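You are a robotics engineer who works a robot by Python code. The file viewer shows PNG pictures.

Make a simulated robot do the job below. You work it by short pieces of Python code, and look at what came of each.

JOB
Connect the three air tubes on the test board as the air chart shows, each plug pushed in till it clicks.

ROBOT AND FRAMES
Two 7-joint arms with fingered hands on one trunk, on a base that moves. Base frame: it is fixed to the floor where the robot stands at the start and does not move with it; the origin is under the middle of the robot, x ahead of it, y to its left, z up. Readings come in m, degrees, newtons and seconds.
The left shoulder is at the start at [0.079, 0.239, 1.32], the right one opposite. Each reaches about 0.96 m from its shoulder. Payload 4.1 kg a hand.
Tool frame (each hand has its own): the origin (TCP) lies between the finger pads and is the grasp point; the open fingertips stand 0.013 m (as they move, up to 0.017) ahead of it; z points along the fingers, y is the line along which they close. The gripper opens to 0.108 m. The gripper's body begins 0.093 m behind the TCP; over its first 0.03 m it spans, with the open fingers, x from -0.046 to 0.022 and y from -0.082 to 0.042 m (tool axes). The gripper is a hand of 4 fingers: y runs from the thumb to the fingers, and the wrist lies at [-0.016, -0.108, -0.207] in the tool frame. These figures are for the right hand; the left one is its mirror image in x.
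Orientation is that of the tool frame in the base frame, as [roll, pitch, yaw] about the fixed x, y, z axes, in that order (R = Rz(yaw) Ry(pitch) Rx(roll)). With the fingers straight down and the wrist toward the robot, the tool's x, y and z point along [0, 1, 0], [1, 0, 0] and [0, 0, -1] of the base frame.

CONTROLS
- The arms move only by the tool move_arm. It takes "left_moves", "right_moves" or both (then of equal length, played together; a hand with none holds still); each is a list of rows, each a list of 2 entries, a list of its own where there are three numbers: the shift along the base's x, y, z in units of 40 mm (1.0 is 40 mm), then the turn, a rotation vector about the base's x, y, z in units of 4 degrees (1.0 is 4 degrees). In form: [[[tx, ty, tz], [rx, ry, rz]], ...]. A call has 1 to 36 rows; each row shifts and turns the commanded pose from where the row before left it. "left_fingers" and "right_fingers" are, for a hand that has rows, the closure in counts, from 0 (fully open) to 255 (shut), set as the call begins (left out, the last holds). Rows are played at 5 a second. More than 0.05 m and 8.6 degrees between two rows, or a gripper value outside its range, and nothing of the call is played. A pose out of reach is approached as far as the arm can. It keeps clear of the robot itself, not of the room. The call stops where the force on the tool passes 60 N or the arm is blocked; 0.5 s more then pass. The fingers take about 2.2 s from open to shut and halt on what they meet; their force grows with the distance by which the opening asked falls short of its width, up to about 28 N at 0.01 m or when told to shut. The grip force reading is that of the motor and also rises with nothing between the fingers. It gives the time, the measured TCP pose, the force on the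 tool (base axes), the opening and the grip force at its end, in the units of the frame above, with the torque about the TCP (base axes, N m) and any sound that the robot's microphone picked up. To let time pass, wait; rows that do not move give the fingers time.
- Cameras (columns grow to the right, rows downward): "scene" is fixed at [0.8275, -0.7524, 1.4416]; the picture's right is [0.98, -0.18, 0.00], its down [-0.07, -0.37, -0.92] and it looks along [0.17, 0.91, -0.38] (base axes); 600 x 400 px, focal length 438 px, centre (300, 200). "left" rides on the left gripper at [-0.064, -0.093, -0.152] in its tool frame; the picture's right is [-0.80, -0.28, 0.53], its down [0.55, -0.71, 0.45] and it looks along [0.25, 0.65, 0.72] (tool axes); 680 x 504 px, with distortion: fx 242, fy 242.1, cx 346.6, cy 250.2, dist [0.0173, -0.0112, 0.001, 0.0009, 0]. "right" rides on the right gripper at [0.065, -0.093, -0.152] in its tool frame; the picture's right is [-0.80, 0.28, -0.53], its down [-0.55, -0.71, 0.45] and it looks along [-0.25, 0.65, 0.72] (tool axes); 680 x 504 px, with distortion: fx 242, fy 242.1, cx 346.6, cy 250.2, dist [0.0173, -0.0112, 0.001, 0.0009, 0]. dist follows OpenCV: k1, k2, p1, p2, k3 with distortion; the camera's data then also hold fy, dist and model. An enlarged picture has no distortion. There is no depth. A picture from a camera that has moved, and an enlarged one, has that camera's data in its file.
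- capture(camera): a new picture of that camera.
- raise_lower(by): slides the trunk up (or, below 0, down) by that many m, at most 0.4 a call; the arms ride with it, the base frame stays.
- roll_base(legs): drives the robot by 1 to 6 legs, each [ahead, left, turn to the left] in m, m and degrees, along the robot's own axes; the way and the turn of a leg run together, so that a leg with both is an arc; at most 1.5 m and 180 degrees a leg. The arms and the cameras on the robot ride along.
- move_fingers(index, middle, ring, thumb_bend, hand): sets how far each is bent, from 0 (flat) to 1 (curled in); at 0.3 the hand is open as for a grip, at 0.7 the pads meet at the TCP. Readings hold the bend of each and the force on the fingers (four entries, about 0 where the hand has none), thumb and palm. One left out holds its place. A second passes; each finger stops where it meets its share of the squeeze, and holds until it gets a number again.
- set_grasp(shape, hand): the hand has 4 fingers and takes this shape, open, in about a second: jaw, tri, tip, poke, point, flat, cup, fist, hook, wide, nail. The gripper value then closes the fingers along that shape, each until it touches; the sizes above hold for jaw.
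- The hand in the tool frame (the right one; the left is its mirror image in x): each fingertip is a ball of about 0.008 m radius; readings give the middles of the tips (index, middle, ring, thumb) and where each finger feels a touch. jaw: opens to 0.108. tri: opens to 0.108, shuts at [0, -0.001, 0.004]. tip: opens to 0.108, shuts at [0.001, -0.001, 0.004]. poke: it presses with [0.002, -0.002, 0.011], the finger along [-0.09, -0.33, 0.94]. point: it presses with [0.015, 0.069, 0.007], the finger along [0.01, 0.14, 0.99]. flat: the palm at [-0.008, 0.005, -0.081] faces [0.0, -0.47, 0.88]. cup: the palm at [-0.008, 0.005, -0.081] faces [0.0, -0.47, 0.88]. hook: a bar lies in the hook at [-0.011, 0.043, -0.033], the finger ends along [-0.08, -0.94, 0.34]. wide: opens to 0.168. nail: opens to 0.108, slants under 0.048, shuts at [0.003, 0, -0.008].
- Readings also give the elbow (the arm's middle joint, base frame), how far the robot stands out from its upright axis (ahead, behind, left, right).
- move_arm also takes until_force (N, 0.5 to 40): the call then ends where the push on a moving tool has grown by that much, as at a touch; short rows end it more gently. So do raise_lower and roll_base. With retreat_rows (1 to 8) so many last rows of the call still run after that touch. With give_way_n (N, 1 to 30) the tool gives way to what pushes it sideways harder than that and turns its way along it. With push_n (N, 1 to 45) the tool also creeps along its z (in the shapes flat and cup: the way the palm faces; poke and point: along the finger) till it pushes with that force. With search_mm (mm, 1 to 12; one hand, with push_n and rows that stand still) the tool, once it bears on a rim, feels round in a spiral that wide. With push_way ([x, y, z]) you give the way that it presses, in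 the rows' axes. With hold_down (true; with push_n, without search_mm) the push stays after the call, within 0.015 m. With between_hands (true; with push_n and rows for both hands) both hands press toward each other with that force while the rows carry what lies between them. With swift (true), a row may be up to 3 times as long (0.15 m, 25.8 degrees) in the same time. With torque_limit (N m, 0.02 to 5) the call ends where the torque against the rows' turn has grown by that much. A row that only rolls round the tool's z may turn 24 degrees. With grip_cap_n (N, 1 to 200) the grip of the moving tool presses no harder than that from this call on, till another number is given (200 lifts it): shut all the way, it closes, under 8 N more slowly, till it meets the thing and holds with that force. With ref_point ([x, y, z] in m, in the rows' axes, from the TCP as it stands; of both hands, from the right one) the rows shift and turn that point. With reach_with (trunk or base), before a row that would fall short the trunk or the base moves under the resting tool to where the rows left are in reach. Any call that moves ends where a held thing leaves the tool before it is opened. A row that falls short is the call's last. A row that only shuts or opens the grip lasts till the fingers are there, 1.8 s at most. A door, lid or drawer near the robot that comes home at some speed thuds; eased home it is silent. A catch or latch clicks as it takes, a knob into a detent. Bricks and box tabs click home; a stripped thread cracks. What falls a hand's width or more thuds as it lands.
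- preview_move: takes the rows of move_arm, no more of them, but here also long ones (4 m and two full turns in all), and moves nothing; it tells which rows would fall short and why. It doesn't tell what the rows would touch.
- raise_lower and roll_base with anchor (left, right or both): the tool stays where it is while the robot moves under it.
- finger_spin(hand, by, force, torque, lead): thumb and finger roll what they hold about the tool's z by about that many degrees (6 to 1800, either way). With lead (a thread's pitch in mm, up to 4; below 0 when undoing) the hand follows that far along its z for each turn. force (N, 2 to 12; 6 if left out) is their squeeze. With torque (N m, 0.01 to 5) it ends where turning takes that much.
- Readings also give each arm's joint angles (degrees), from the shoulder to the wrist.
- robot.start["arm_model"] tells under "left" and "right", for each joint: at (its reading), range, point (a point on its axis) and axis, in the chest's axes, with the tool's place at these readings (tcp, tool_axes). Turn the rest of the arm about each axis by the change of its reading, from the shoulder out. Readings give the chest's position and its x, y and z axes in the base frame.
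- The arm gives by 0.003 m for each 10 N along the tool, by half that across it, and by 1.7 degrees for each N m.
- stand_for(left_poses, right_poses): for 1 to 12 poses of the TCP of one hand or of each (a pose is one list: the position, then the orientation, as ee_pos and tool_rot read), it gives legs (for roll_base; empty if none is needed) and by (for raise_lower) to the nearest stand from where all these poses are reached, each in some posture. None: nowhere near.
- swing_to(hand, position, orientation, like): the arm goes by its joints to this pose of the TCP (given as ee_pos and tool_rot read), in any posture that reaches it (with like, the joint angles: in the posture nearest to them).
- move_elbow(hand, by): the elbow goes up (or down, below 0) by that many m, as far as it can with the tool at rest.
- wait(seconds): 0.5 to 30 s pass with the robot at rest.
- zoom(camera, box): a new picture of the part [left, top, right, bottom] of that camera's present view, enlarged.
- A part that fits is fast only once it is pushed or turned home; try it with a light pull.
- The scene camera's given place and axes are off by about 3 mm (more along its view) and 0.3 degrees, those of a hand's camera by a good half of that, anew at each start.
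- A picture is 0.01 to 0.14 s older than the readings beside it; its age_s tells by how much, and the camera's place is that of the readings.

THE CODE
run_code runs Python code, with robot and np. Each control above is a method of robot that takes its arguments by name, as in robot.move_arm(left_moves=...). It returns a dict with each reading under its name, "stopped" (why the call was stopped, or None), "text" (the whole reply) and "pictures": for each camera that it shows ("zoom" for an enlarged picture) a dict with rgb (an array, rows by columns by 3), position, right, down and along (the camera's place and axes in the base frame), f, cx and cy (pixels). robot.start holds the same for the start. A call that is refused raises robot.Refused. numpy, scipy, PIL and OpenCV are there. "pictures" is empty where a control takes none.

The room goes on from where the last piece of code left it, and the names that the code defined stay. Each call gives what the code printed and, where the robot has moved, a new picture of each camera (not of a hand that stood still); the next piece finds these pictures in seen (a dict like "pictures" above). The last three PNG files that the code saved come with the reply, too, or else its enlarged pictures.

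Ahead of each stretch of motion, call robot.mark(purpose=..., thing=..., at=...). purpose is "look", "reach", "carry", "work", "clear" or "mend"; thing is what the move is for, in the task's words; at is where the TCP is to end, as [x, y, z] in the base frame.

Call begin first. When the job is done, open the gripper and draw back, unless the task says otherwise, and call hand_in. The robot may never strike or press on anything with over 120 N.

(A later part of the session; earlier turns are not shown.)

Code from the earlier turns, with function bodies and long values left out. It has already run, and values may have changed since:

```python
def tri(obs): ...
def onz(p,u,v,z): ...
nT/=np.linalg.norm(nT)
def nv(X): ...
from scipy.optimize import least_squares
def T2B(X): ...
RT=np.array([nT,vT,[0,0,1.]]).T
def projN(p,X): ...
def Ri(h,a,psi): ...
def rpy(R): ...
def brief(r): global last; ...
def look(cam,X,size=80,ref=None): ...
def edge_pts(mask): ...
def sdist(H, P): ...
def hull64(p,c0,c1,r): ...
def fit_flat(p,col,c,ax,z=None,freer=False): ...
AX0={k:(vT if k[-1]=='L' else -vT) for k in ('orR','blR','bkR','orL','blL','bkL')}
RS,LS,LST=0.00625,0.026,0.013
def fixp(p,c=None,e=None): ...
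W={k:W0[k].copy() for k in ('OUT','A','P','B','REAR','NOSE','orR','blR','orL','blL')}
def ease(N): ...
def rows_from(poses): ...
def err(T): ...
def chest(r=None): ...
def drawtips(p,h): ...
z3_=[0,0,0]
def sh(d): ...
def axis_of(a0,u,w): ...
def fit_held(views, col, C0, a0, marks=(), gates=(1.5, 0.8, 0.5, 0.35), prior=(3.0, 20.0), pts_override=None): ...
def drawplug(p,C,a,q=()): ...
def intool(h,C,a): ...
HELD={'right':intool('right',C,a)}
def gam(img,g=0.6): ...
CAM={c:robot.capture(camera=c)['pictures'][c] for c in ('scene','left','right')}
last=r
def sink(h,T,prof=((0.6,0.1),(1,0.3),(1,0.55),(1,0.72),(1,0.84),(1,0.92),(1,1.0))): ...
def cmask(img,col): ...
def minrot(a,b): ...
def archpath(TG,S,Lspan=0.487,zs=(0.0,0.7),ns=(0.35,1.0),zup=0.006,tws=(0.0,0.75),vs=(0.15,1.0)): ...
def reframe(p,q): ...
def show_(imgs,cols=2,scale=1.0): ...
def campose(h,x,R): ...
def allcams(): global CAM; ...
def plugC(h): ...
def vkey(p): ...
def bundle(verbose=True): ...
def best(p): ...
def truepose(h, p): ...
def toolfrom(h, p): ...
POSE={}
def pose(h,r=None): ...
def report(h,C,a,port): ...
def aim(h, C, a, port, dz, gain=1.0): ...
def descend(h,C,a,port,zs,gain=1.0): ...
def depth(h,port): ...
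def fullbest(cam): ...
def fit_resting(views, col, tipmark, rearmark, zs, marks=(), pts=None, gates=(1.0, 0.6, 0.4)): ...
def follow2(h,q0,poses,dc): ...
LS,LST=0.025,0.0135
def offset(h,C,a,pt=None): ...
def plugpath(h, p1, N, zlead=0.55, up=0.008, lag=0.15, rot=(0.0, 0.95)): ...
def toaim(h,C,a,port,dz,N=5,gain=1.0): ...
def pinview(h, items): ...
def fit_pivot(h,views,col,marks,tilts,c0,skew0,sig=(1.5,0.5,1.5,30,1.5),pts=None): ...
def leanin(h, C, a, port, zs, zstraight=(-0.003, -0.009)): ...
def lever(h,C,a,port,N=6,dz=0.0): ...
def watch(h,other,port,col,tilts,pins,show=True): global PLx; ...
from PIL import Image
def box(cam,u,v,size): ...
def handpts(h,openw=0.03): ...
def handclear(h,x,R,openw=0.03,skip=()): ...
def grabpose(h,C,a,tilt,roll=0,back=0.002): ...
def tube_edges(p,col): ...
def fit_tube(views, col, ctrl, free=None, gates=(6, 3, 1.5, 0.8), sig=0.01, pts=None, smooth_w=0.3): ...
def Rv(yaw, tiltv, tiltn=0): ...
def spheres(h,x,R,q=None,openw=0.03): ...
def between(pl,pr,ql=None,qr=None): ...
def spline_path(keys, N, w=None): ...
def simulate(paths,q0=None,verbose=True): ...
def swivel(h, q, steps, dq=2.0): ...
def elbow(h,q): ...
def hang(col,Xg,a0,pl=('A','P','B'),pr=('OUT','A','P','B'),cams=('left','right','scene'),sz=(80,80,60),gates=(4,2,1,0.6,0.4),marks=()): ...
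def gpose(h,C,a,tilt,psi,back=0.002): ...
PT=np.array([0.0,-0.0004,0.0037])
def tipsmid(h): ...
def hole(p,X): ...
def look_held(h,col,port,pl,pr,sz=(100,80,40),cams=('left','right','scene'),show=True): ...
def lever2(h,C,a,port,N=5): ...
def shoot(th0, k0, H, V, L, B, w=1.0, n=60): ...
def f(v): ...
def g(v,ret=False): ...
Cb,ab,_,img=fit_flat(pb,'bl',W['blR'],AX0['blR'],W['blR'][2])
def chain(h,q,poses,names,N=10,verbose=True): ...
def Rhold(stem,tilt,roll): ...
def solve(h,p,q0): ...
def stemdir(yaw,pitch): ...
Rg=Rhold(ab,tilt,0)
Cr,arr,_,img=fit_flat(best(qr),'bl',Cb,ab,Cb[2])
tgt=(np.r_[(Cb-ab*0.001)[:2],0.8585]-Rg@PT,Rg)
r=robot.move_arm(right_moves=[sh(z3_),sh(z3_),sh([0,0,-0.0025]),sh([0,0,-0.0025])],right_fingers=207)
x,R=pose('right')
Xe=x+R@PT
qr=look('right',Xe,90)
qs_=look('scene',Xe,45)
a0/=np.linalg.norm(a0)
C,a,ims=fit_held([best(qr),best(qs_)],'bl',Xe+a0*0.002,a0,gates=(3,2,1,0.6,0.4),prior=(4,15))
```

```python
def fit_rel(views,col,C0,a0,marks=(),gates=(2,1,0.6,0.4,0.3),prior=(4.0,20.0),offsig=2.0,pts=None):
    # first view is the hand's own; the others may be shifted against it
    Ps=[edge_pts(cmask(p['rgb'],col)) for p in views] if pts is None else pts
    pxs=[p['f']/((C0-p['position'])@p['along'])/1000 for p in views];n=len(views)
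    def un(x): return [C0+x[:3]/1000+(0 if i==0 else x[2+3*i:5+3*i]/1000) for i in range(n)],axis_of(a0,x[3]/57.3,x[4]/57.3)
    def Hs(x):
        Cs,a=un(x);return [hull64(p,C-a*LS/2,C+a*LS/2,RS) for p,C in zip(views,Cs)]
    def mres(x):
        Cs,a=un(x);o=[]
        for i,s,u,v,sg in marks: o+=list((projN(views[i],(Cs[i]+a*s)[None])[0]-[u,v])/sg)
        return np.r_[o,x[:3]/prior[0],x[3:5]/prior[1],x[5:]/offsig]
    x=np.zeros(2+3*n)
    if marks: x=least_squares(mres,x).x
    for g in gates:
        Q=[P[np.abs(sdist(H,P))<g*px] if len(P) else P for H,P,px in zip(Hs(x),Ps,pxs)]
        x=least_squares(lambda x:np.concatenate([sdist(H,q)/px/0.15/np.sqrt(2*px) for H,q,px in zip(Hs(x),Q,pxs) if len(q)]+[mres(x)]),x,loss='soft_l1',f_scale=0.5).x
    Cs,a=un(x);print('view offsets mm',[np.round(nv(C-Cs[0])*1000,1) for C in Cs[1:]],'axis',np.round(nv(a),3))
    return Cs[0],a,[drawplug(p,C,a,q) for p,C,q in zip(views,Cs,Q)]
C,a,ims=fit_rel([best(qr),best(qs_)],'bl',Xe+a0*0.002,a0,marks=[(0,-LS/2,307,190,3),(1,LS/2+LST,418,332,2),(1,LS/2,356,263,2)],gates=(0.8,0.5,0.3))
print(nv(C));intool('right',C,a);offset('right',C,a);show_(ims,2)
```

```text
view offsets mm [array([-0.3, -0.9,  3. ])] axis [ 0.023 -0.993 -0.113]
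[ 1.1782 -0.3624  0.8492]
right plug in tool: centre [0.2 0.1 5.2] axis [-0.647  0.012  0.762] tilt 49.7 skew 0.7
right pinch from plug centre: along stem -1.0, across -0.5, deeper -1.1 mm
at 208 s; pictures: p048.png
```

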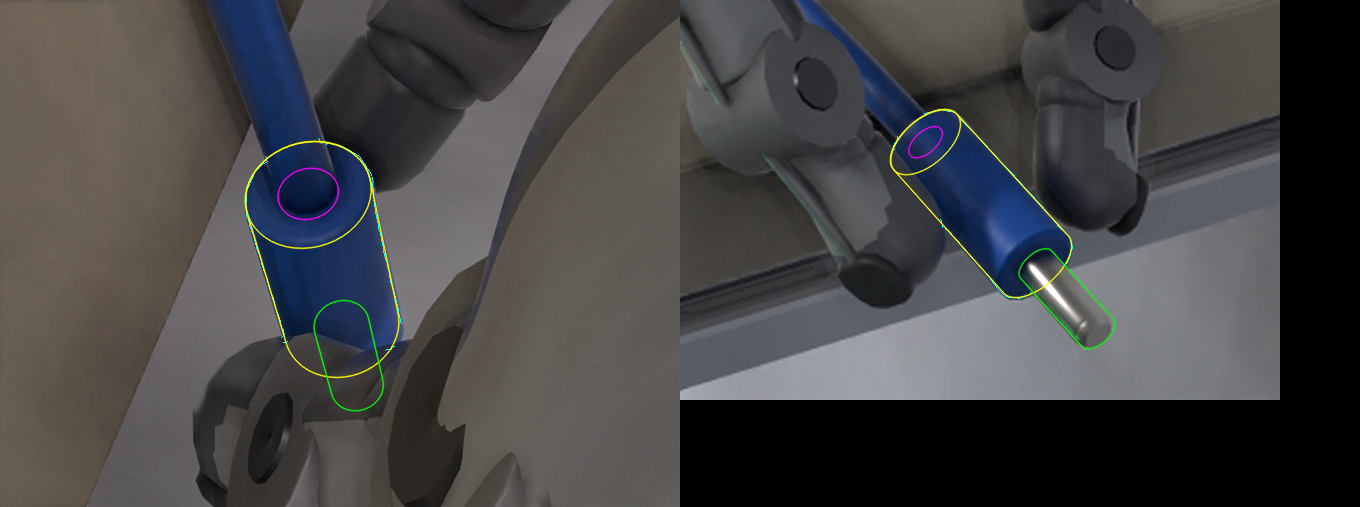

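```python
x,R=pose('right');o=R[:,2]-a*(a@R[:,2]);o/=np.linalg.norm(o)
r=robot.move_arm(right_moves=[sh(o*0.0012-a*0.001),sh(z3_)])
r=robot.move_arm(right_moves=[sh(z3_)]*2,right_fingers=255,grip_cap_n=200);brief(r)
allcams();qr=look('right',C,90);qs_=look('scene',C,45);POSE['right']=(last,toolfrom('right',qr))
x,R=pose('right')
C,a,ims=fit_rel([best(qr),best(qs_)],'bl',x+R@PT+a*0.002,a,gates=(1.5,0.8,0.5,0.3),prior=(2,6),offsig=3)
HELD['right']=intool('right',C,a);offset('right',C,a,tipsmid('right'));show_(ims,2)
```

```text
t 209.8 stopped: None | base [0.6416, 0.1528, 11.5] chest z 1.3152
  left nv [1.2094 0.2087 1.0046] q [6.8, 18.9, -40.7, 126.6, -35.7, -92.5, 122.8] elb [0.802 0.367 0.954]
     F [0.6, -0.1, -0.8] T [0.03, -0.02, 0.0] w 0.0228 gf 0.1 ff [0.0, 0.0, 0.1, 0.0, 0.0, 0.1] tips [-0.0002, 0.0193, 0.0047] [0.0013, -0.02, 0.0038]
  right nv [ 1.1789 -0.3574  0.8539] q [75.6, 51.0, -118.7, 109.6, -155.9, 85.1, -91.4] elb [ 1.072 -0.419  1.294]
     F [0.1, 0.2, 0.0] T [-0.04, -0.06, -0.02] w 0.0057 gf 12.8 ff [15.4, 0.0, 0.1, 0.0, 15.7, 0.0] tips [0.0007, 0.009, 0.004] [0.0004, -0.0137, 0.0032]
  + left_mean force : [0.3, 0.04, -0.06]
  + right_mean force : [0.0, -0.11, -0.03]
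  + right_touch : [[-0.0002, 0.004, 0.0034], None, None, [-0.0001, -0.0079, 0.003]]
  + right joints allow a turn about the tool's z of : [300.0, -60.0]
view offsets mm [array([-1.9, -1.8,  2.9])] axis [ 0.024 -0.992 -0.12 ]
right plug in tool: centre [-1.4 -1.1  4.5] axis [-0.643  0.01   0.766] tilt 50.0 skew 0.6
right pinch from plug centre: along stem -1.9, across -1.3, deeper 0.9 mm
at 210 s; pictures: scene, right, p049.png
```

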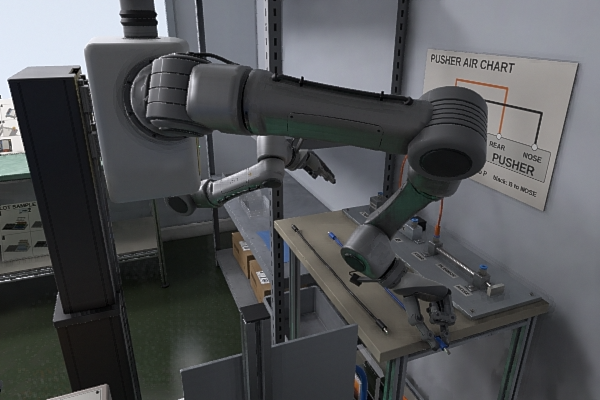

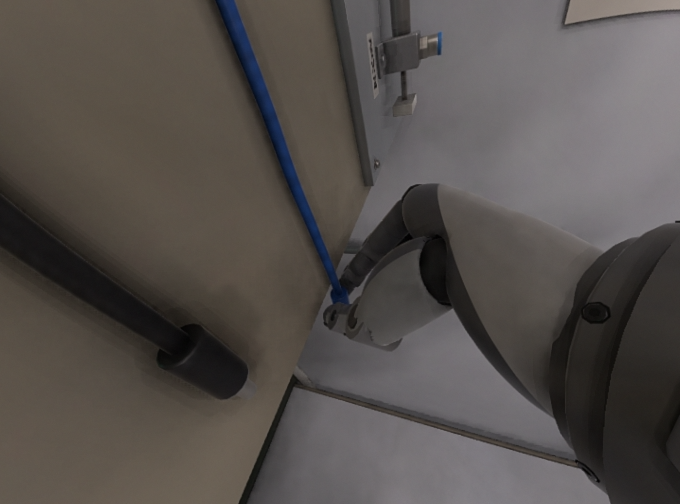

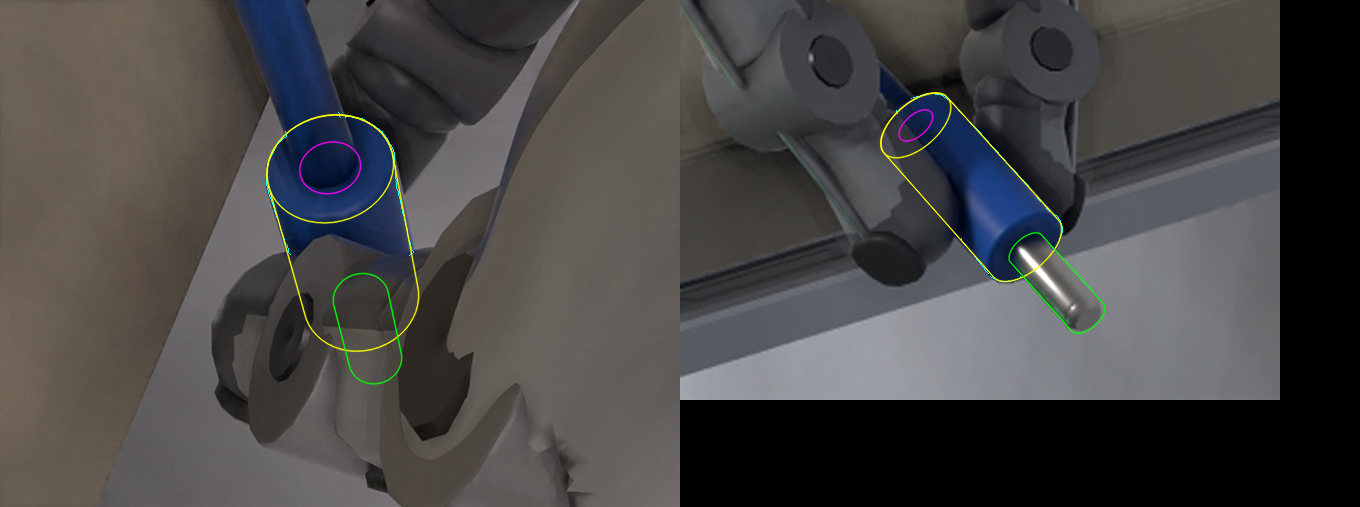

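```python
p0=pose('right');tl=43
kr=[p0,(T2B([1.188,-0.348,0.95]),Rhold(stemdir(5,-6),tl,4)),(T2B([1.235,-0.275,1.10]),Rhold(stemdir(16,-10),tl,14)),(T2B([1.285,-0.14,1.27]),Rhold(stemdir(23,-10),tl,24)),(T2B([1.32,0.015,1.375]),Rhold(stemdir(26,-8),tl,30))]
pr_=spline_path(kr,30);qs=simulate({'right':pr_});print(np.round(np.array(qs['right'])[::3]))
print(robot.preview_move(right_moves=rows_from(pr_))['text'])
```

```text
right end q [ 126.   37.  -93.  105. -136.   90. -117.] arm (0.077, 'table') hand (0.033, 'table', 0) max dq 2.6
between ((0.15, 53, 53), 24)
[[  76.   51. -119.  110. -156.   85.  -91.]
 [  79.   52. -119.  114. -155.   89.  -93.]
 [  85.   54. -120.  120. -155.   94.  -95.]
 [  92.   56. -120.  127. -156.   96.  -97.]
 [  99.   56. -118.  131. -156.   98. -100.]
 [ 107.   55. -114.  132. -152.   98. -104.]
 [ 114.   54. -108.  130. -147.   95. -107.]
 [ 119.   51. -102.  125. -142.   94. -110.]
 [ 123.   46.  -98.  118. -139.   92. -113.]
 [ 125.   41.  -95.  110. -137.   91. -116.]
 [ 126.   37.  -93.  105. -136.   90. -117.]]
every row is in reach
right fingertips at the last pose, as now bent (base frame): [[1.301, 0.276, 1.377], [1.245, 0.287, 1.413], [1.239, 0.276, 1.429], [1.285, 0.262, 1.367]]
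at 210 s; pictures: scene
```

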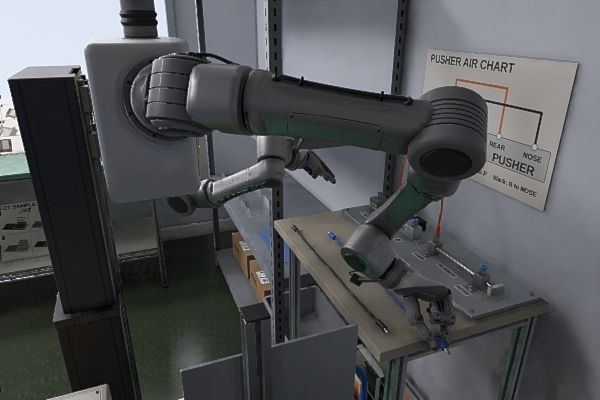

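```python
robot.mark(purpose='carry',thing='blue tube: lift it so its other plug hangs free',at=[float(v) for v in kr[-1][0]])
r=robot.move_arm(right_moves=rows_from(pr_));brief(r)
allcams();show_([gam(CAM['left']['rgb'],0.8),gam(look('right',plugC('right'),100)['rgb'],0.7)],2)
```

```text
t 217.6 stopped: None | base [0.6416, 0.1528, 11.5] chest z 1.3124
  left nv [1.2101 0.2113 1.004 ] q [7.2, 19.2, -40.9, 126.9, -35.4, -93.1, 122.9] elb [0.802 0.371 0.95 ]
     F [0.5, -0.2, -0.3] T [0.0, 0.04, 0.01] w 0.0228 gf 0.0 ff [0.1, 0.0, 0.0, 0.0, 0.0, 0.0] tips [-0.0002, 0.0193, 0.0047] [0.0013, -0.02, 0.0038]
  right nv [1.3205 0.0146 1.3755] q [125.8, 37.5, -92.9, 105.1, -135.6, 90.7, -117.1] elb [ 1.051 -0.238  1.581]
     F [-1.4, 0.2, -0.5] T [-0.01, 0.0, 0.0] w 0.0078 gf 12.4 ff [11.2, 0.0, 0.1, 0.1, 10.6, 0.1] tips [0.0007, 0.009, 0.004] [-0.0003, -0.0129, 0.002]
  + right_touch : [[0.0001, 0.0051, 0.0024], None, None, [0.0002, -0.0075, 0.0009]]
  + right joints allow a turn about the tool's z of : [80.0, -40.0]
at 218 s; pictures: scene, right, p050.png
```

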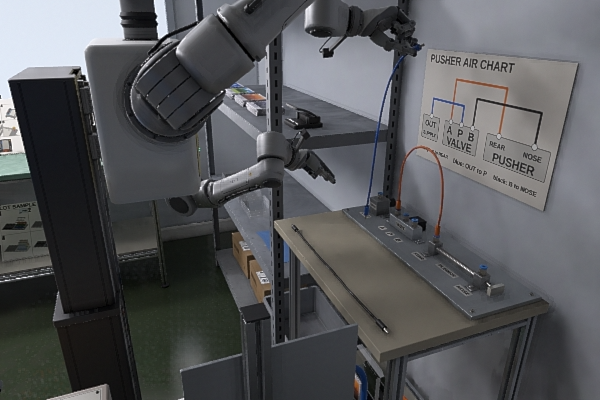

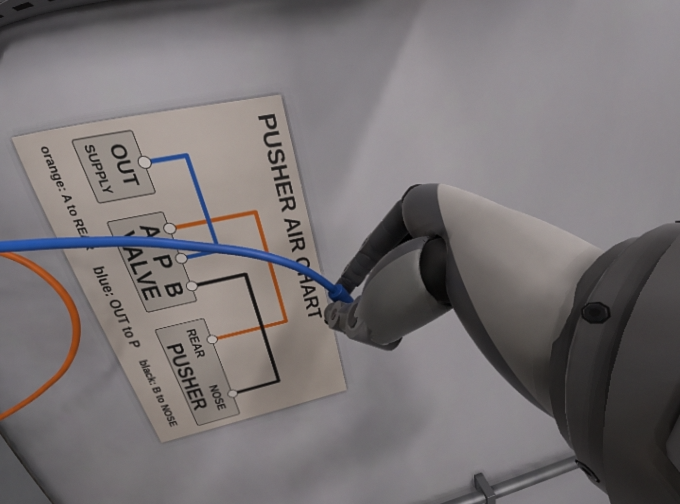

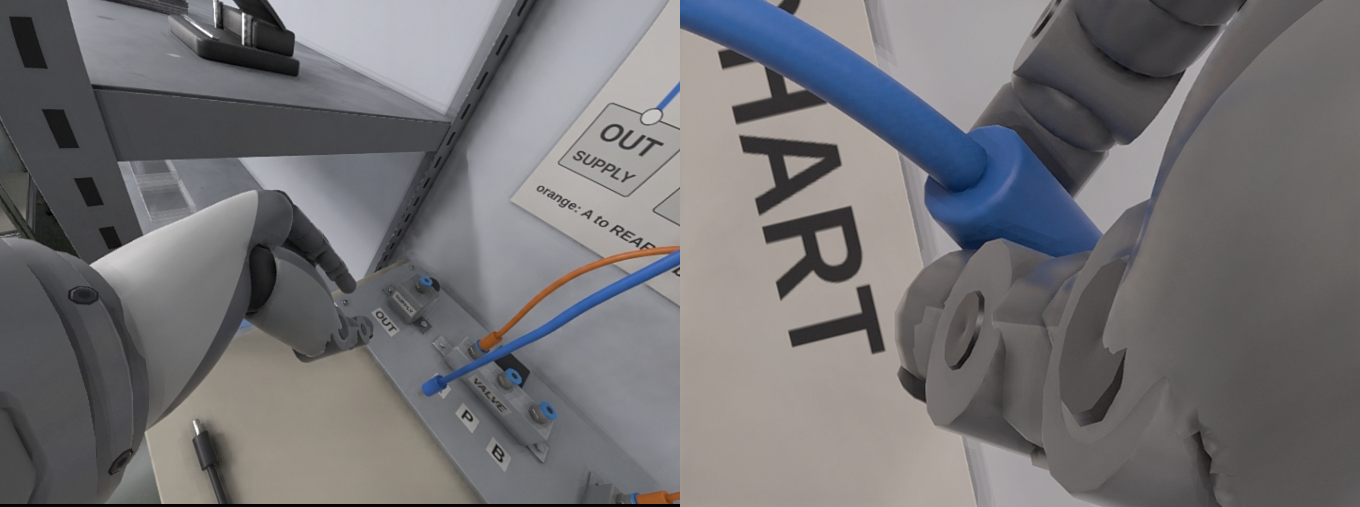

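```python
Xg,e=tri([(fixp(dict(CAM['left'],cam='left')),434,386),(fixp(dict(CAM['scene'],cam='scene')),366,210)]);print(nv(Xg),e)
C,a,ims,V=hang('bl',Xg,np.array([0,0,-1.]),pl=('OUT','P','B'),cams=('left','scene'),sz=(70,80,45))
CH,aH=C,a
def held_rel(h,col,tilts=(10,20,30,40,50),others=('scene',),sz=50):
    x,R=pose(h);c,d=HELD[h];q=look(h,x+R@c,100);POSE[h]=(last,toolfrom(h,q));x,R=pose(h)
    V=[best(q)]+[best(look(o,x+R@c,sz)) for o in others]
    C,a,_=fit_pivot(h,V[:1],col,[],tilts,(tipsmid(h)+0.002*d)*1000,0.0,sig=(2,1.5,2,30,6))
    C,a,ims=fit_rel(V,col,C,a,gates=(2.5,1.2,0.6,0.4),prior=(2,10),offsig=3)
    HELD[h]=intool(h,C,a);offset(h,C,a,tipsmid(h));return C,a,ims
Cr,ar_,ims2=held_rel('right','bl')
show_(ims+ims2,2)
```

```text
[1.2825 0.1248 0.9217] [0.5, 0.5]
left pinned by ['OUT', 'P', 'B'] [-0.29 -0.35 -0.3  -0.06  0.07 -0.04]
plug [1.2618 0.1294 0.9543] axis [-0.645  0.065 -0.761] pitch 49.6
right plug in tool: centre [-1.1 -1.9  4.5] axis [-0.985  0.     0.174] tilt 10.0 skew 0.0
view offsets mm [array([0., 0., 0.])] axis [ 0.093 -0.809  0.58 ]
right plug in tool: centre [-1.1 -1.9  4.5] axis [-0.985  0.     0.174] tilt 10.0 skew 0.0
right pinch from plug centre: along stem -1.5, across -0.0, deeper -1.3 mm
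at 224 s; pictures: p051.png
```

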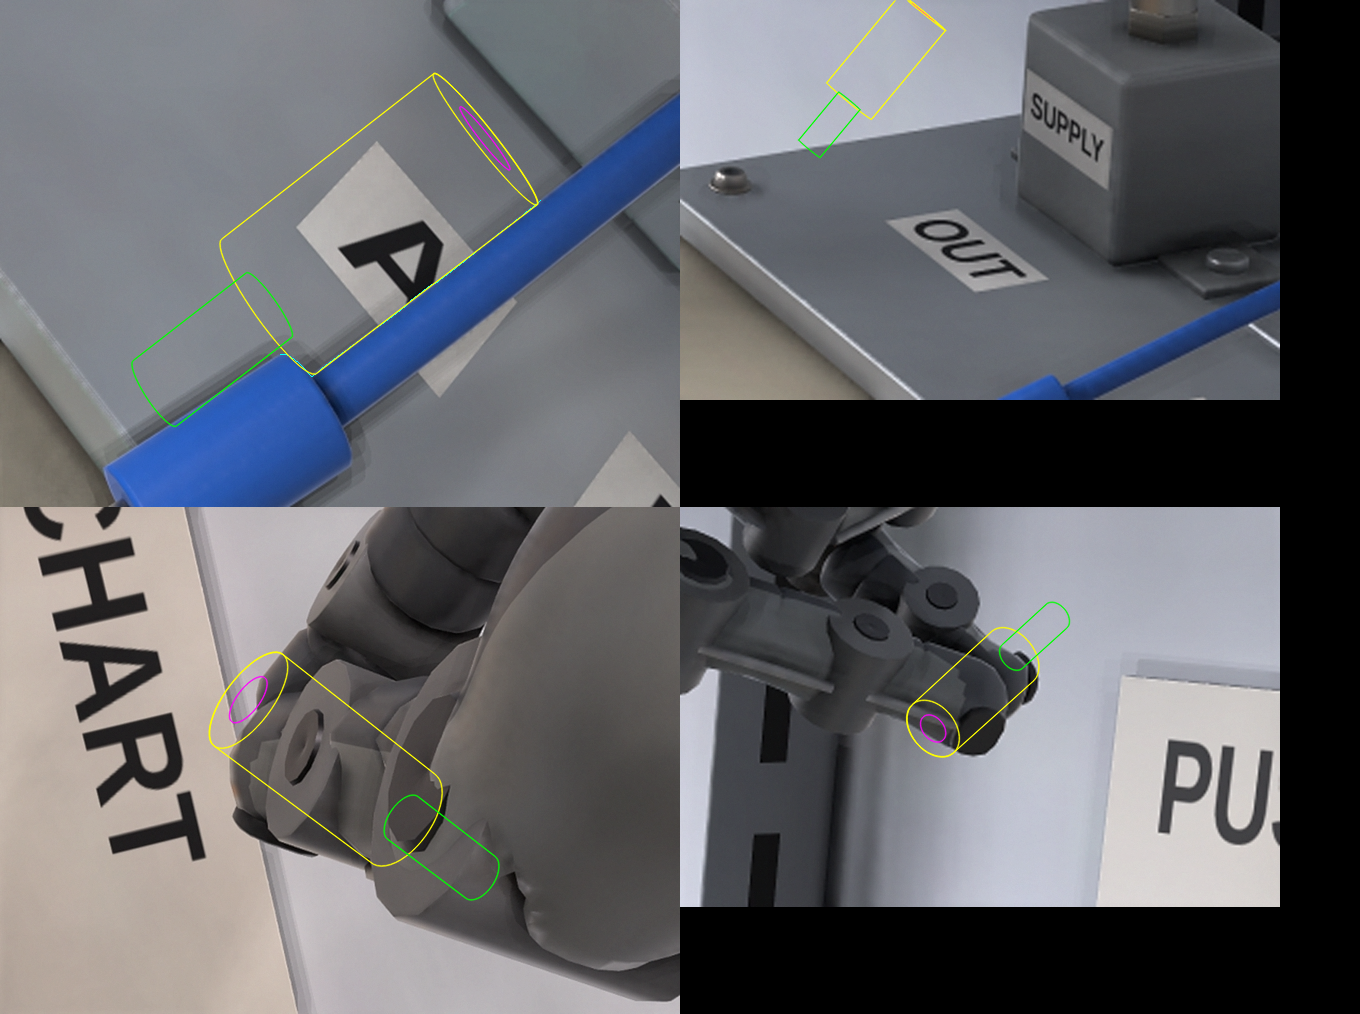

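```python
r=robot.wait(seconds=0.5);brief(r)
allcams()
Image.fromarray(gam(look('scene',T2B([1.33,0.0,0.92]),260)['rgb'],0.8)).resize((1500,1000),Image.LANCZOS).save('c4_scene.png')
Image.fromarray(gam(CAM['left']['rgb'],0.8)).resize((1360,1008),Image.LANCZOS).save('c4_left.png')
Image.fromarray(gam(CAM['right']['rgb'],0.8)).resize((1360,1008),Image.LANCZOS).save('c4_right.png')
```

```text
t 225.7 stopped: None | base [0.6416, 0.1528, 11.5] chest z 1.3124
  left nv [1.2102 0.2113 1.004 ] q [7.2, 19.2, -40.9, 126.9, -35.4, -93.1, 122.9] elb [0.802 0.371 0.95 ]
     F [-0.3, 0.5, 0.8] T [-0.01, -0.01, -0.01] w 0.0228 gf 0.1 ff [0.0, 0.1, 0.0, 0.1, 0.0, 0.1] tips [-0.0002, 0.0193, 0.0047] [0.0013, -0.02, 0.0038]
  right nv [1.3207 0.0146 1.3755] q [125.8, 37.5, -92.8, 105.1, -135.5, 90.6, -117.1] elb [ 1.051 -0.238  1.581]
     F [0.2, 0.2, -0.2] T [0.02, 0.0, 0.0] w 0.0001 gf 27.9 ff [0.1, 0.0, 0.0, 0.1, 0.1, 0.0] tips [0.0017, 0.004, 0.0037] [0.0019, -0.0048, 0.0018]
  + left_mean force : [0.04, -0.11, 0.1]
  + right_mean force : [-0.05, -0.02, -0.22]
at 226 s; pictures: scene, right, c4_scene.png, c4_left.png, c4_right.png
```

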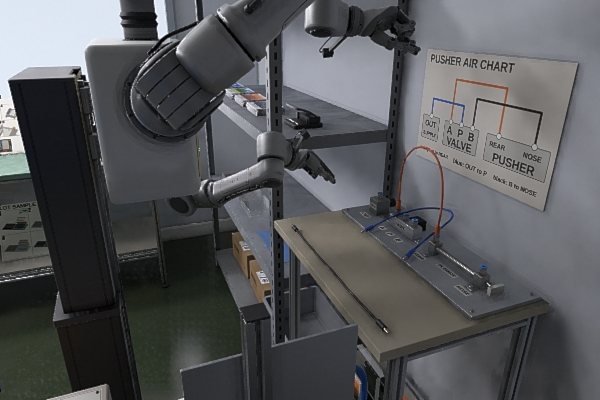

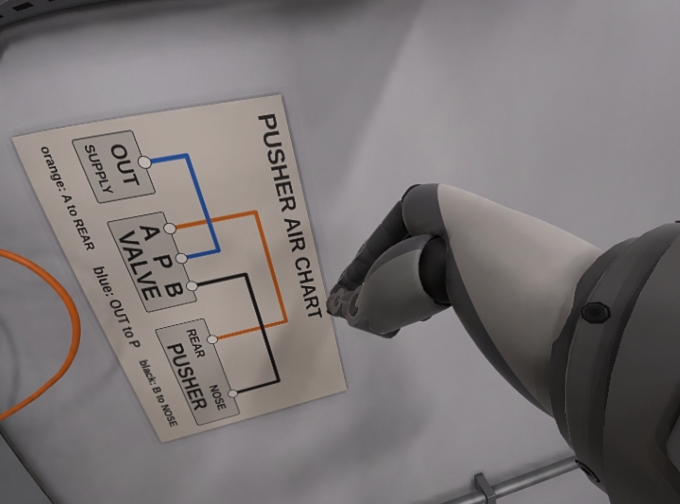

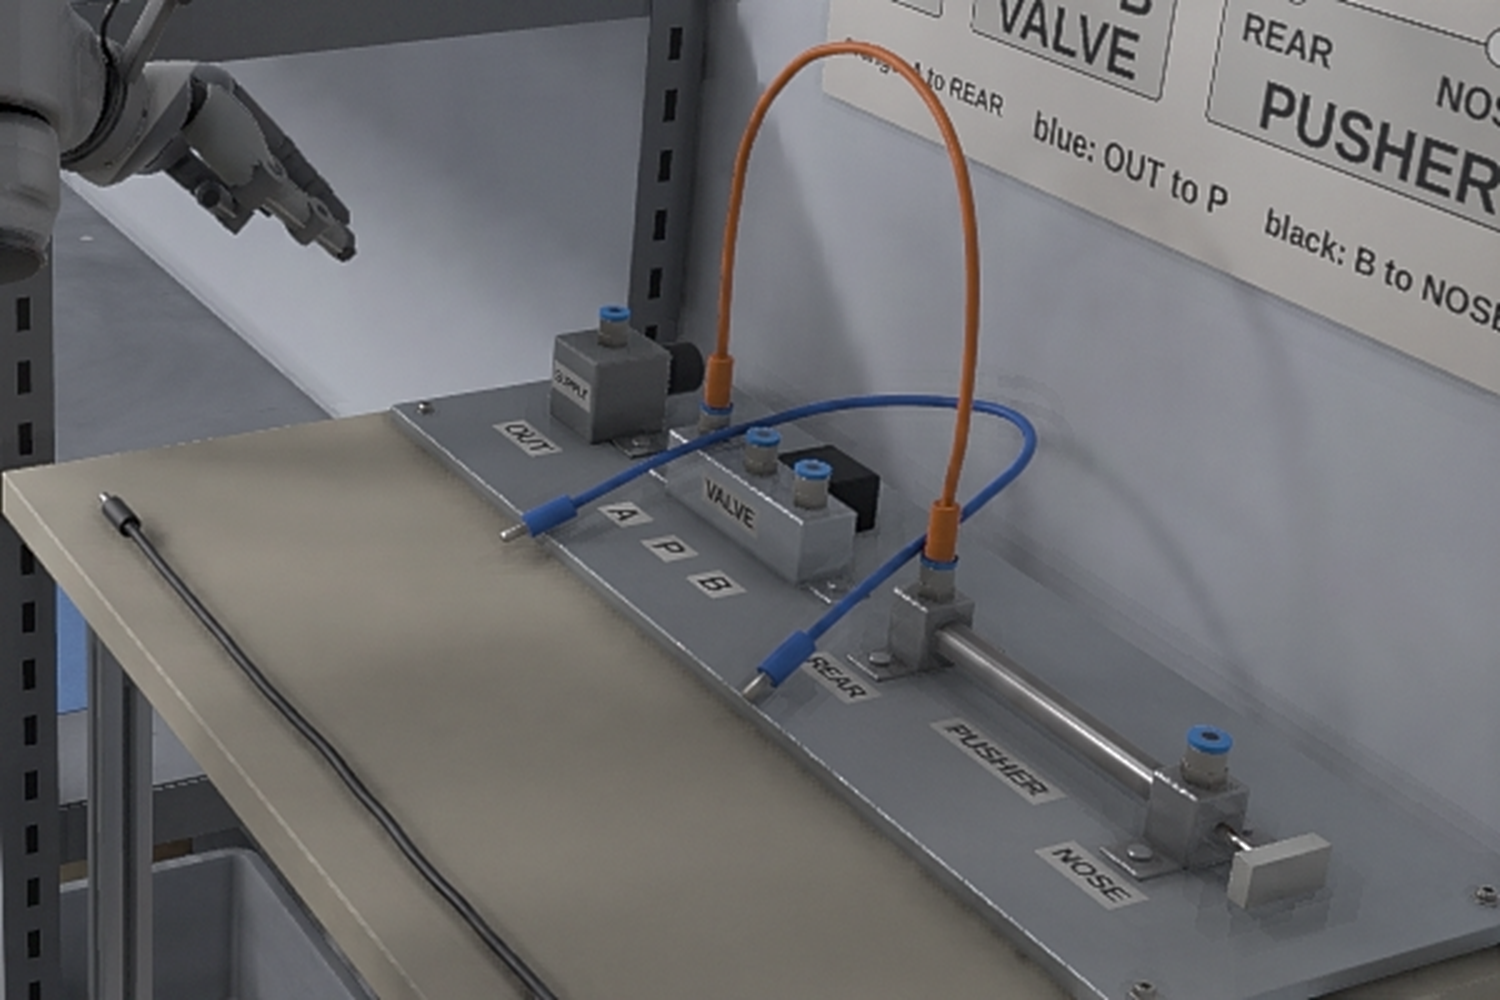

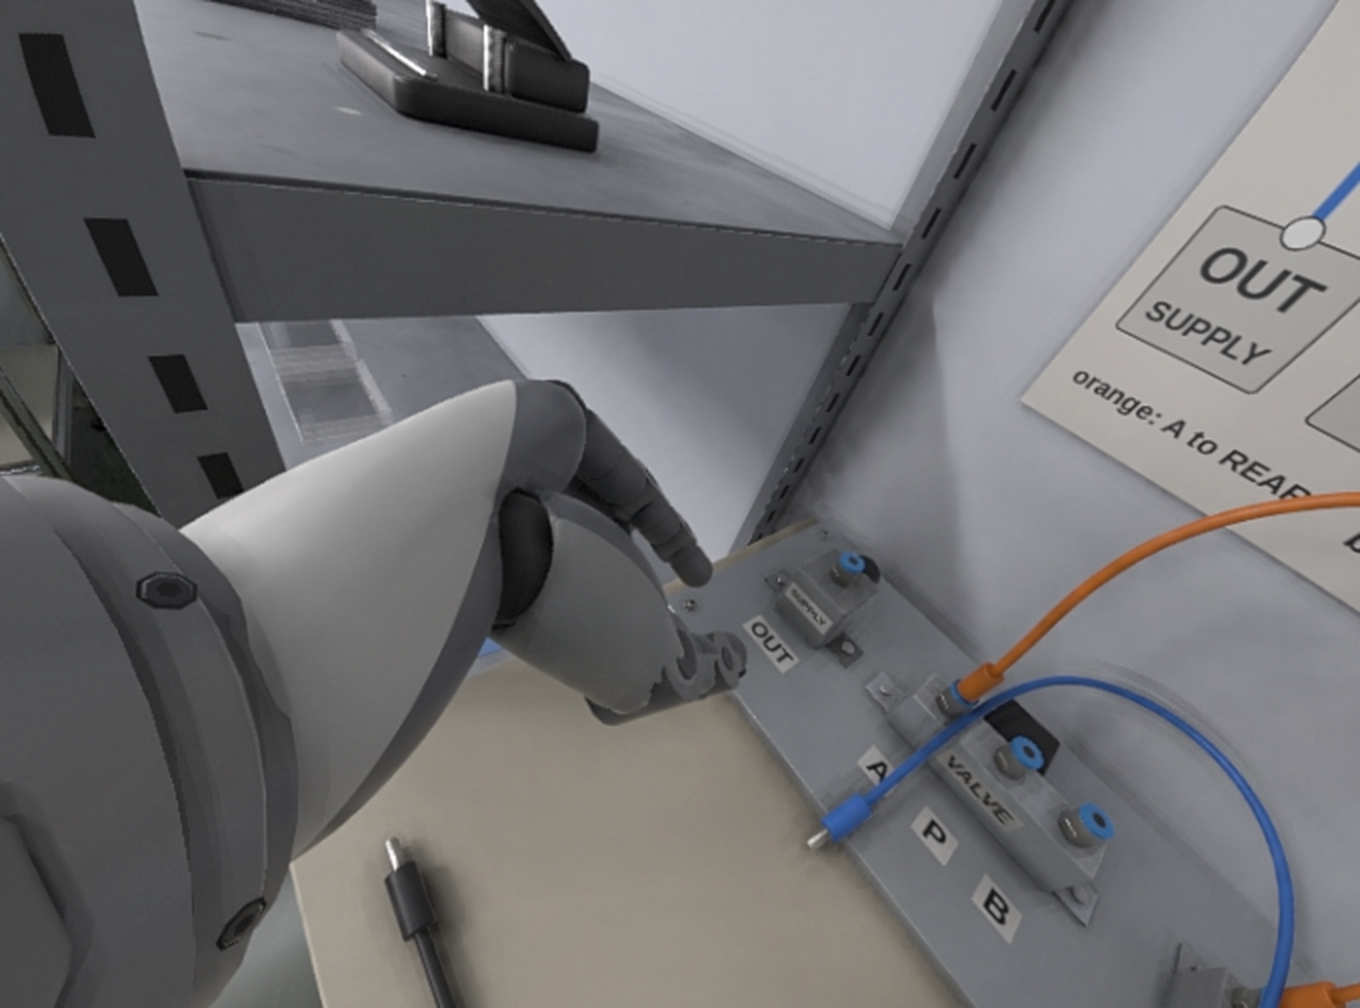

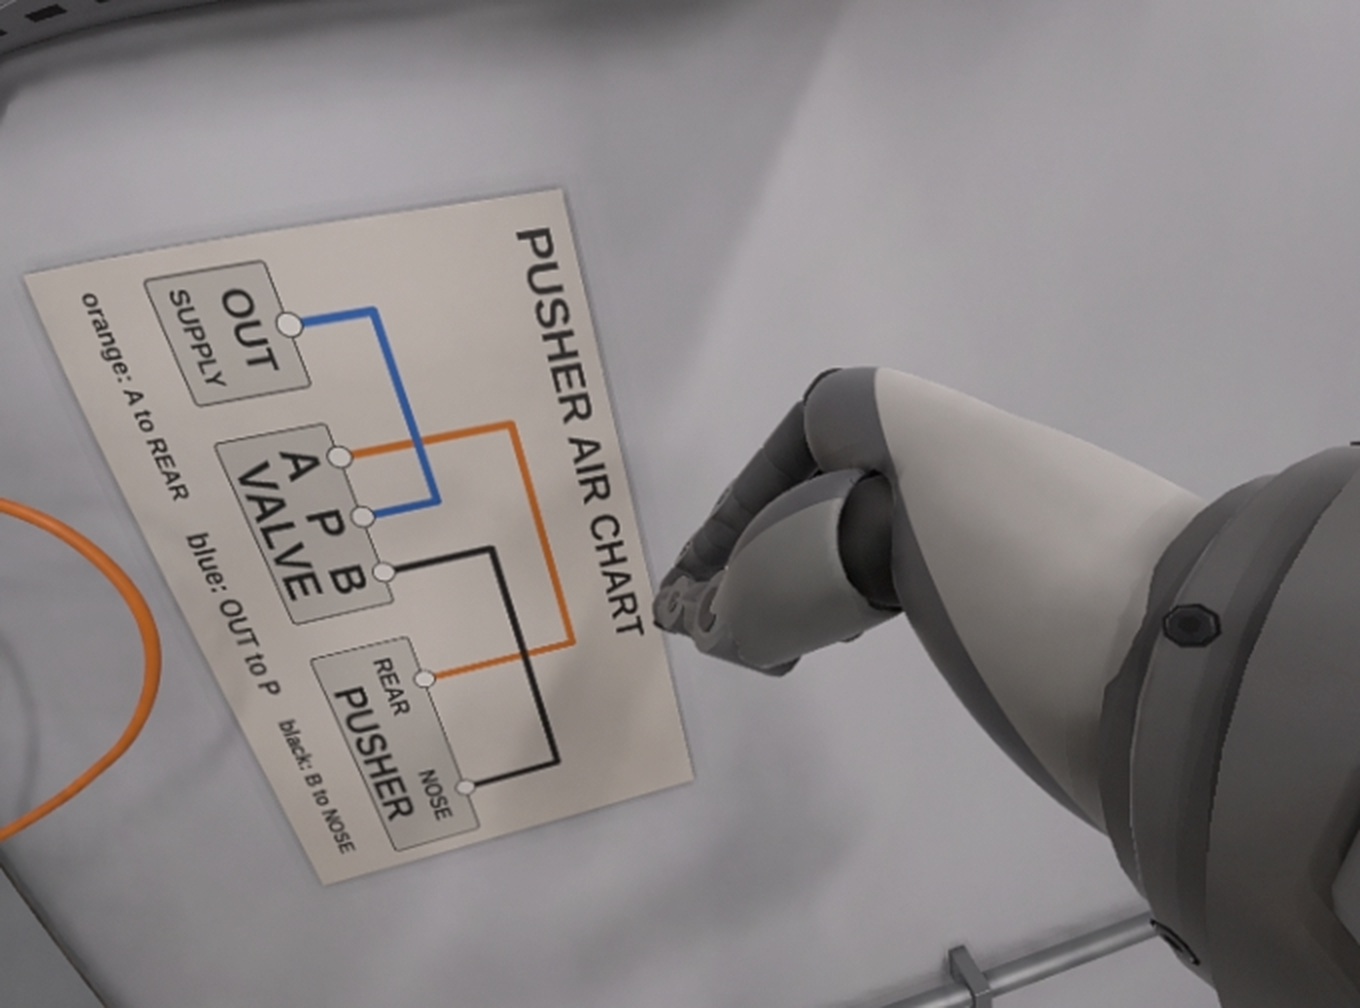

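```python
pinview('left',[(k,look('left',W[k],70)) for k in ('OUT','P','B')])
fl=fixp(dict(CAM['left'],cam='left'))
big=best(look('scene',T2B([1.33,0.0,0.92]),260))
XL,e=tri([(fl,423,408.5),(big,551/2.5,514/2.5)]);print('left plug',nv(XL),e)
XR=onz(big,785/2.5,660/2.5,0.872);print('right plug',nv(XR))
ql=look('left',T2B([1.33,0.10,0.88]),130);ql2=look('left',T2B([1.45,0.03,0.91]),230);qs_=look('scene',T2B([1.35,0.10,0.89]),90);qs2=look('scene',T2B([1.42,0.0,0.9]),130)
POSE['left']=(last,toolfrom('left',ql))
ctrl=[nv(XL)+[0.013,-0.002,0.005],[1.345,0.105,0.886],[1.39,0.097,0.903],[1.44,0.08,0.915],[1.485,0.035,0.922],[1.48,-0.02,0.92],[1.43,-0.05,0.91],[1.385,-0.058,0.9],[1.345,-0.07,0.888],nv(XR)+[0.012,0.003,0.005]]
def edges_bl(p):
    P=edge_pts(cmask(p['rgb'],'bl'))[::2]
    for k in W:
        if k in AX0: continue
        uv=projN(p,W[k][None])[0];px=p['f']/((W[k]-p['position'])@p['along'])
        P=P[np.linalg.norm(P-uv,axis=1)>0.0115*px]
    return P
V=[best(q) for q in (ql,ql2,qs_,qs2)]
XB,ims=fit_tube(V,'bl',ctrl,gates=(14,7,3,1.5,0.7),sig=0.02,smooth_w=0.2,pts=[edges_bl(p) for p in V])
sB=np.r_[0,np.cumsum(np.linalg.norm(np.diff(XB,axis=0),axis=1))]
for X,s_ in list(zip(XB,sB))[::14]: print(round(s_,3),np.round(nv(X),4))
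show_(ims,2)
```

```text
left pinned by ['OUT', 'P', 'B'] [-0.28 -0.35 -0.3  -0.06  0.07 -0.04]
left plug [1.2907 0.1119 0.8679] [0.3, 0.3]
right plug [ 1.3093 -0.066   0.872 ]
0.0 [1.3036 0.109  0.8728]
0.021 [1.3229 0.1075 0.8812]
0.042 [1.3425 0.1057 0.8891]
0.064 [1.3625 0.1035 0.8958]
0.085 [1.3828 0.1006 0.9016]
0.106 [1.4031 0.097  0.9069]
0.127 [1.4232 0.0917 0.9117]
0.15 [1.4433 0.0835 0.9162]
0.173 [1.4629 0.0713 0.9203]
0.196 [1.4792 0.0553 0.9242]
0.219 [1.4887 0.0358 0.9281]
0.241 [1.4893 0.0137 0.9318]
0.264 [ 1.4822 -0.0079  0.9346]
0.286 [ 1.4693 -0.0261  0.9353]
0.308 [ 1.4527 -0.0393  0.9337]
0.329 [ 1.4338 -0.0487  0.9305]
0.35 [ 1.4143 -0.0553  0.9262]
0.371 [ 1.3944 -0.0602  0.9208]
0.394 [ 1.3736 -0.0642  0.9136]
0.417 [ 1.3531 -0.0665  0.9039]
0.438 [ 1.3366 -0.0647  0.8904]
at 226 s; pictures: p052.png
```

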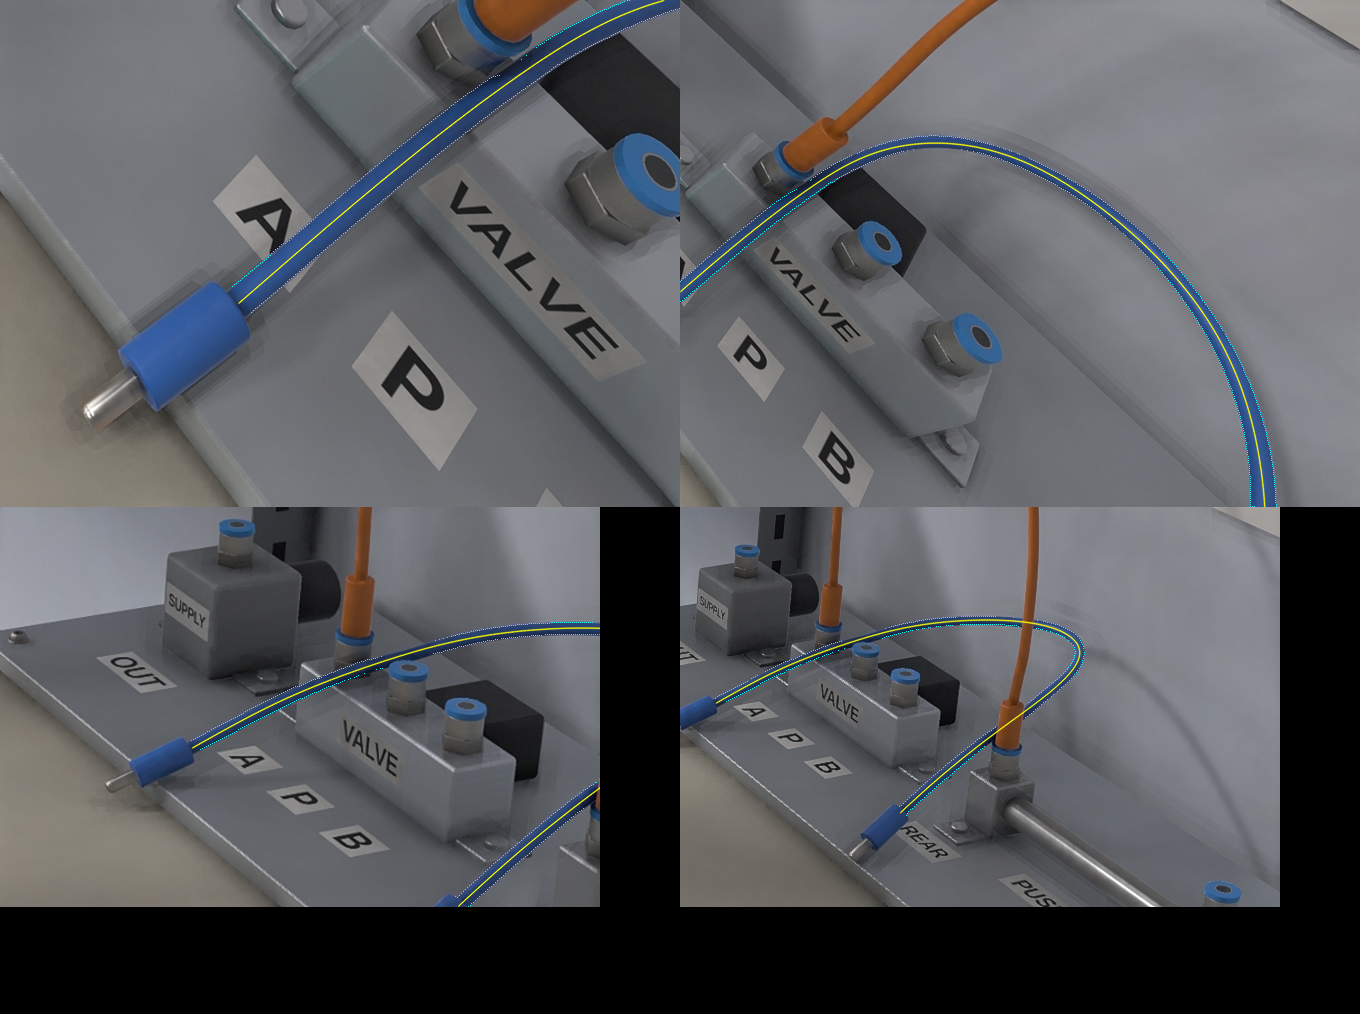

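```python
_chest=chest
SHIFT=[0.0]
def chest(r=None):
    c,Rc=_chest(r);return c+nT*SHIFT[0],Rc
def Li(tilt,psi): return RT@Ri('left',tilt,psi)
i=int(np.argmin(np.abs(sB-0.04)));Xp=XB[i]
for sft in (0.0,-0.07):
    SHIFT[0]=sft;print('base shift',sft)
    l0=pose('left');l0=(l0[0]+nT*sft,l0[1])
    P=[l0,(Xp-Li(40,14)@PT,Li(40,14)),(T2B([1.29,0.13,0.97]),Li(35,20)),(T2B([1.16,0.23,1.04]),Li(25,35)),(T2B([1.27,0.22,0.97]),Li(38,20)),(W['OUT']+[0,0,0.02],Li(38,20)),(T2B([1.33,0.04,0.97]),Li(35,0)),(W['P']+[0,0,0.02],Li(35,0))]
    chain('left',last['left_joint angles'],P,['pinch','lift','out','plug1','OUT','plug2','P'])
    r0=pose('right');r0=(r0[0]+nT*sft,r0[1])
    P=[r0,(T2B([1.26,-0.08,1.15]),Rv(30,35)),(T2B([1.26,0.09,0.96]),Rv(35,35)),(T2B([1.32,0.12,1.17]),Rv(15,20)),(T2B([1.365,0.145,1.16]),Rv(10,20))]
    chain('right',last['right_joint angles'],P,['wait','middle','hang','over'])
SHIFT[0]=0.0
```

```text
base shift 0.0
pinch    [ 22.   4. -43.  82. -40. -83. 144.] elb [0.89 0.26 0.96] wr [1.15 0.04 1.01] arm (0.078, 'table') hand (0.01, 'valve')
lift     [ 16.  10. -44. 105. -40. -85. 135.] elb [0.86 0.31 0.95] wr [1.09 0.09 1.08] arm (0.078, 'table') hand (0.088, 'supply')
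out      [ -6.  35. -39. 138. -35. -68. 134.] elb [0.71 0.47 0.99] wr [0.94 0.25 1.11] arm (0.046, 'rpost') hand (0.013, 'rpost')
plug1    [ 11.  21. -39. 115. -32. -85. 131.] elb [0.83 0.38 0.96] wr [1.07 0.18 1.08] arm (0.042, 'rpost') hand (0.056, 'shelf')
OUT      [ 24.  19. -37.  93. -27. -75. 135.] elb [0.91 0.36 0.99] wr [1.19 0.17 1.06] arm (0.011, 'rpost') hand (0.013, 'OUT')
plug2    [  31.   -8.  -45.   75.  -47. -101.  152.] elb [0.93 0.17 1.  ] wr [ 1.15 -0.07  1.08] arm (0.011, 'rpost') hand (0.06, 'ports')
P        [ 35.  -5. -42.  64. -43. -92. 157.] elb [0.96 0.19 1.01] wr [ 1.21 -0.04  1.04] arm (0.106, 'rpost') hand (0.009, 'ports')
wait     [  72.   68.  -76.   97.  -59.   37. -171.] elb [ 1.   -0.5   1.34] wr [ 1.23 -0.25  1.31] arm (0.181, 'post') hand (0.171, 'wall')
middle   [  67.   39.  -85.   80.  -70.   23. -171.] elb [ 1.09 -0.36  1.22] wr [ 1.25 -0.08  1.12] arm (0.159, 'regul') hand (0.078, 'ports')
hang     [ 109.   38. -103.   84.  -87.   34. -113.] elb [ 1.1  -0.27  1.48] wr [1.24 0.01 1.36] arm (0.159, 'regul') hand (0.131, 'wall')
over     [ 107.   31. -103.   73.  -85.   36. -114.] elb [ 1.11 -0.23  1.46] wr [1.27 0.04 1.35] arm (0.153, 'wall') hand (0.089, 'wall')
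base shift -0.07
pinch    [ 31.   3. -41.  69. -36. -77. 146.] elb [0.88 0.24 0.99] wr [1.15 0.04 1.01] arm (0.078, 'table') hand (0.01, 'valve')
lift     [ 24.  10. -40.  94. -36. -81. 136.] elb [0.84 0.3  0.97] wr [1.09 0.09 1.08] arm (0.078, 'table') hand (0.088, 'supply')
out      [  2.  32. -35. 130. -28. -66. 131.] elb [0.7  0.45 0.98] wr [0.94 0.25 1.11] arm (0.046, 'rpost') hand (0.013, 'rpost')
plug1    [ 19.  19. -36. 104. -28. -81. 131.] elb [0.81 0.37 0.97] wr [1.07 0.18 1.08] arm (0.042, 'rpost') hand (0.056, 'shelf')
OUT      [ 32.  16. -35.  78. -24. -68. 136.] elb [0.89 0.33 1.01] wr [1.19 0.17 1.06] arm (0.026, 'rpost') hand (0.013, 'OUT')
plug2    [ 40.  -8. -41.  61. -41. -94. 156.] elb [0.91 0.16 1.03] wr [ 1.15 -0.07  1.08] arm (0.026, 'rpost') hand (0.06, 'ports')
P        [ 46.  -7. -39.  45. -37. -83. 162.] elb [0.94 0.16 1.06] wr [ 1.21 -0.04  1.04] arm (0.109, 'table') hand (0.009, 'ports')
wait     [  60.   53.  -49.   79.  -73.   57. -172.] elb [ 0.97 -0.45  1.25] wr [ 1.23 -0.25  1.31] arm (0.121, 'post') hand (0.171, 'wall')
   short right 0.012 [  51.   36.  -38.   74.  -92.   60. -172.]
   short right 0.0435 [  57.   41.  -55.   72.  -80.   47. -172.]
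   short right 0.0594 [  49.   32.  -38.   70.  -96.   57. -172.]
   short right 0.0829 [  55.   36.  -55.   68.  -84.   46. -172.]
   short right 0.113 [  47.   28.  -38.   65. -100.   55. -172.]
   short right 0.1218 [  53.   32.  -55.   62.  -88.   44. -172.]
middle   [  53.   32.  -55.   62.  -88.   44. -172.] elb [ 0.99 -0.34  1.14] wr [ 1.25 -0.08  1.12] arm (0.025, 'regul') hand (0.078, 'ports')
   short right 0.1982 [  44.   33.  -38.   62. -100.   53. -172.]
   short right 0.0957 [  54.   36.  -55.   63.  -87.   45. -172.]
hang     [  79.   36.  -61.   69. -104.   56. -139.] elb [ 1.05 -0.32  1.31] wr [1.24 0.01 1.36] arm (0.01, 'regul') hand (0.131, 'wall')
over     [  82.   28.  -62.   56. -106.   54. -139.] elb [ 1.06 -0.26  1.31] wr [1.27 0.04 1.35] arm (0.14, 'wall') hand (0.089, 'wall')
at 226 s; pictures: none, as the robot has not moved
```

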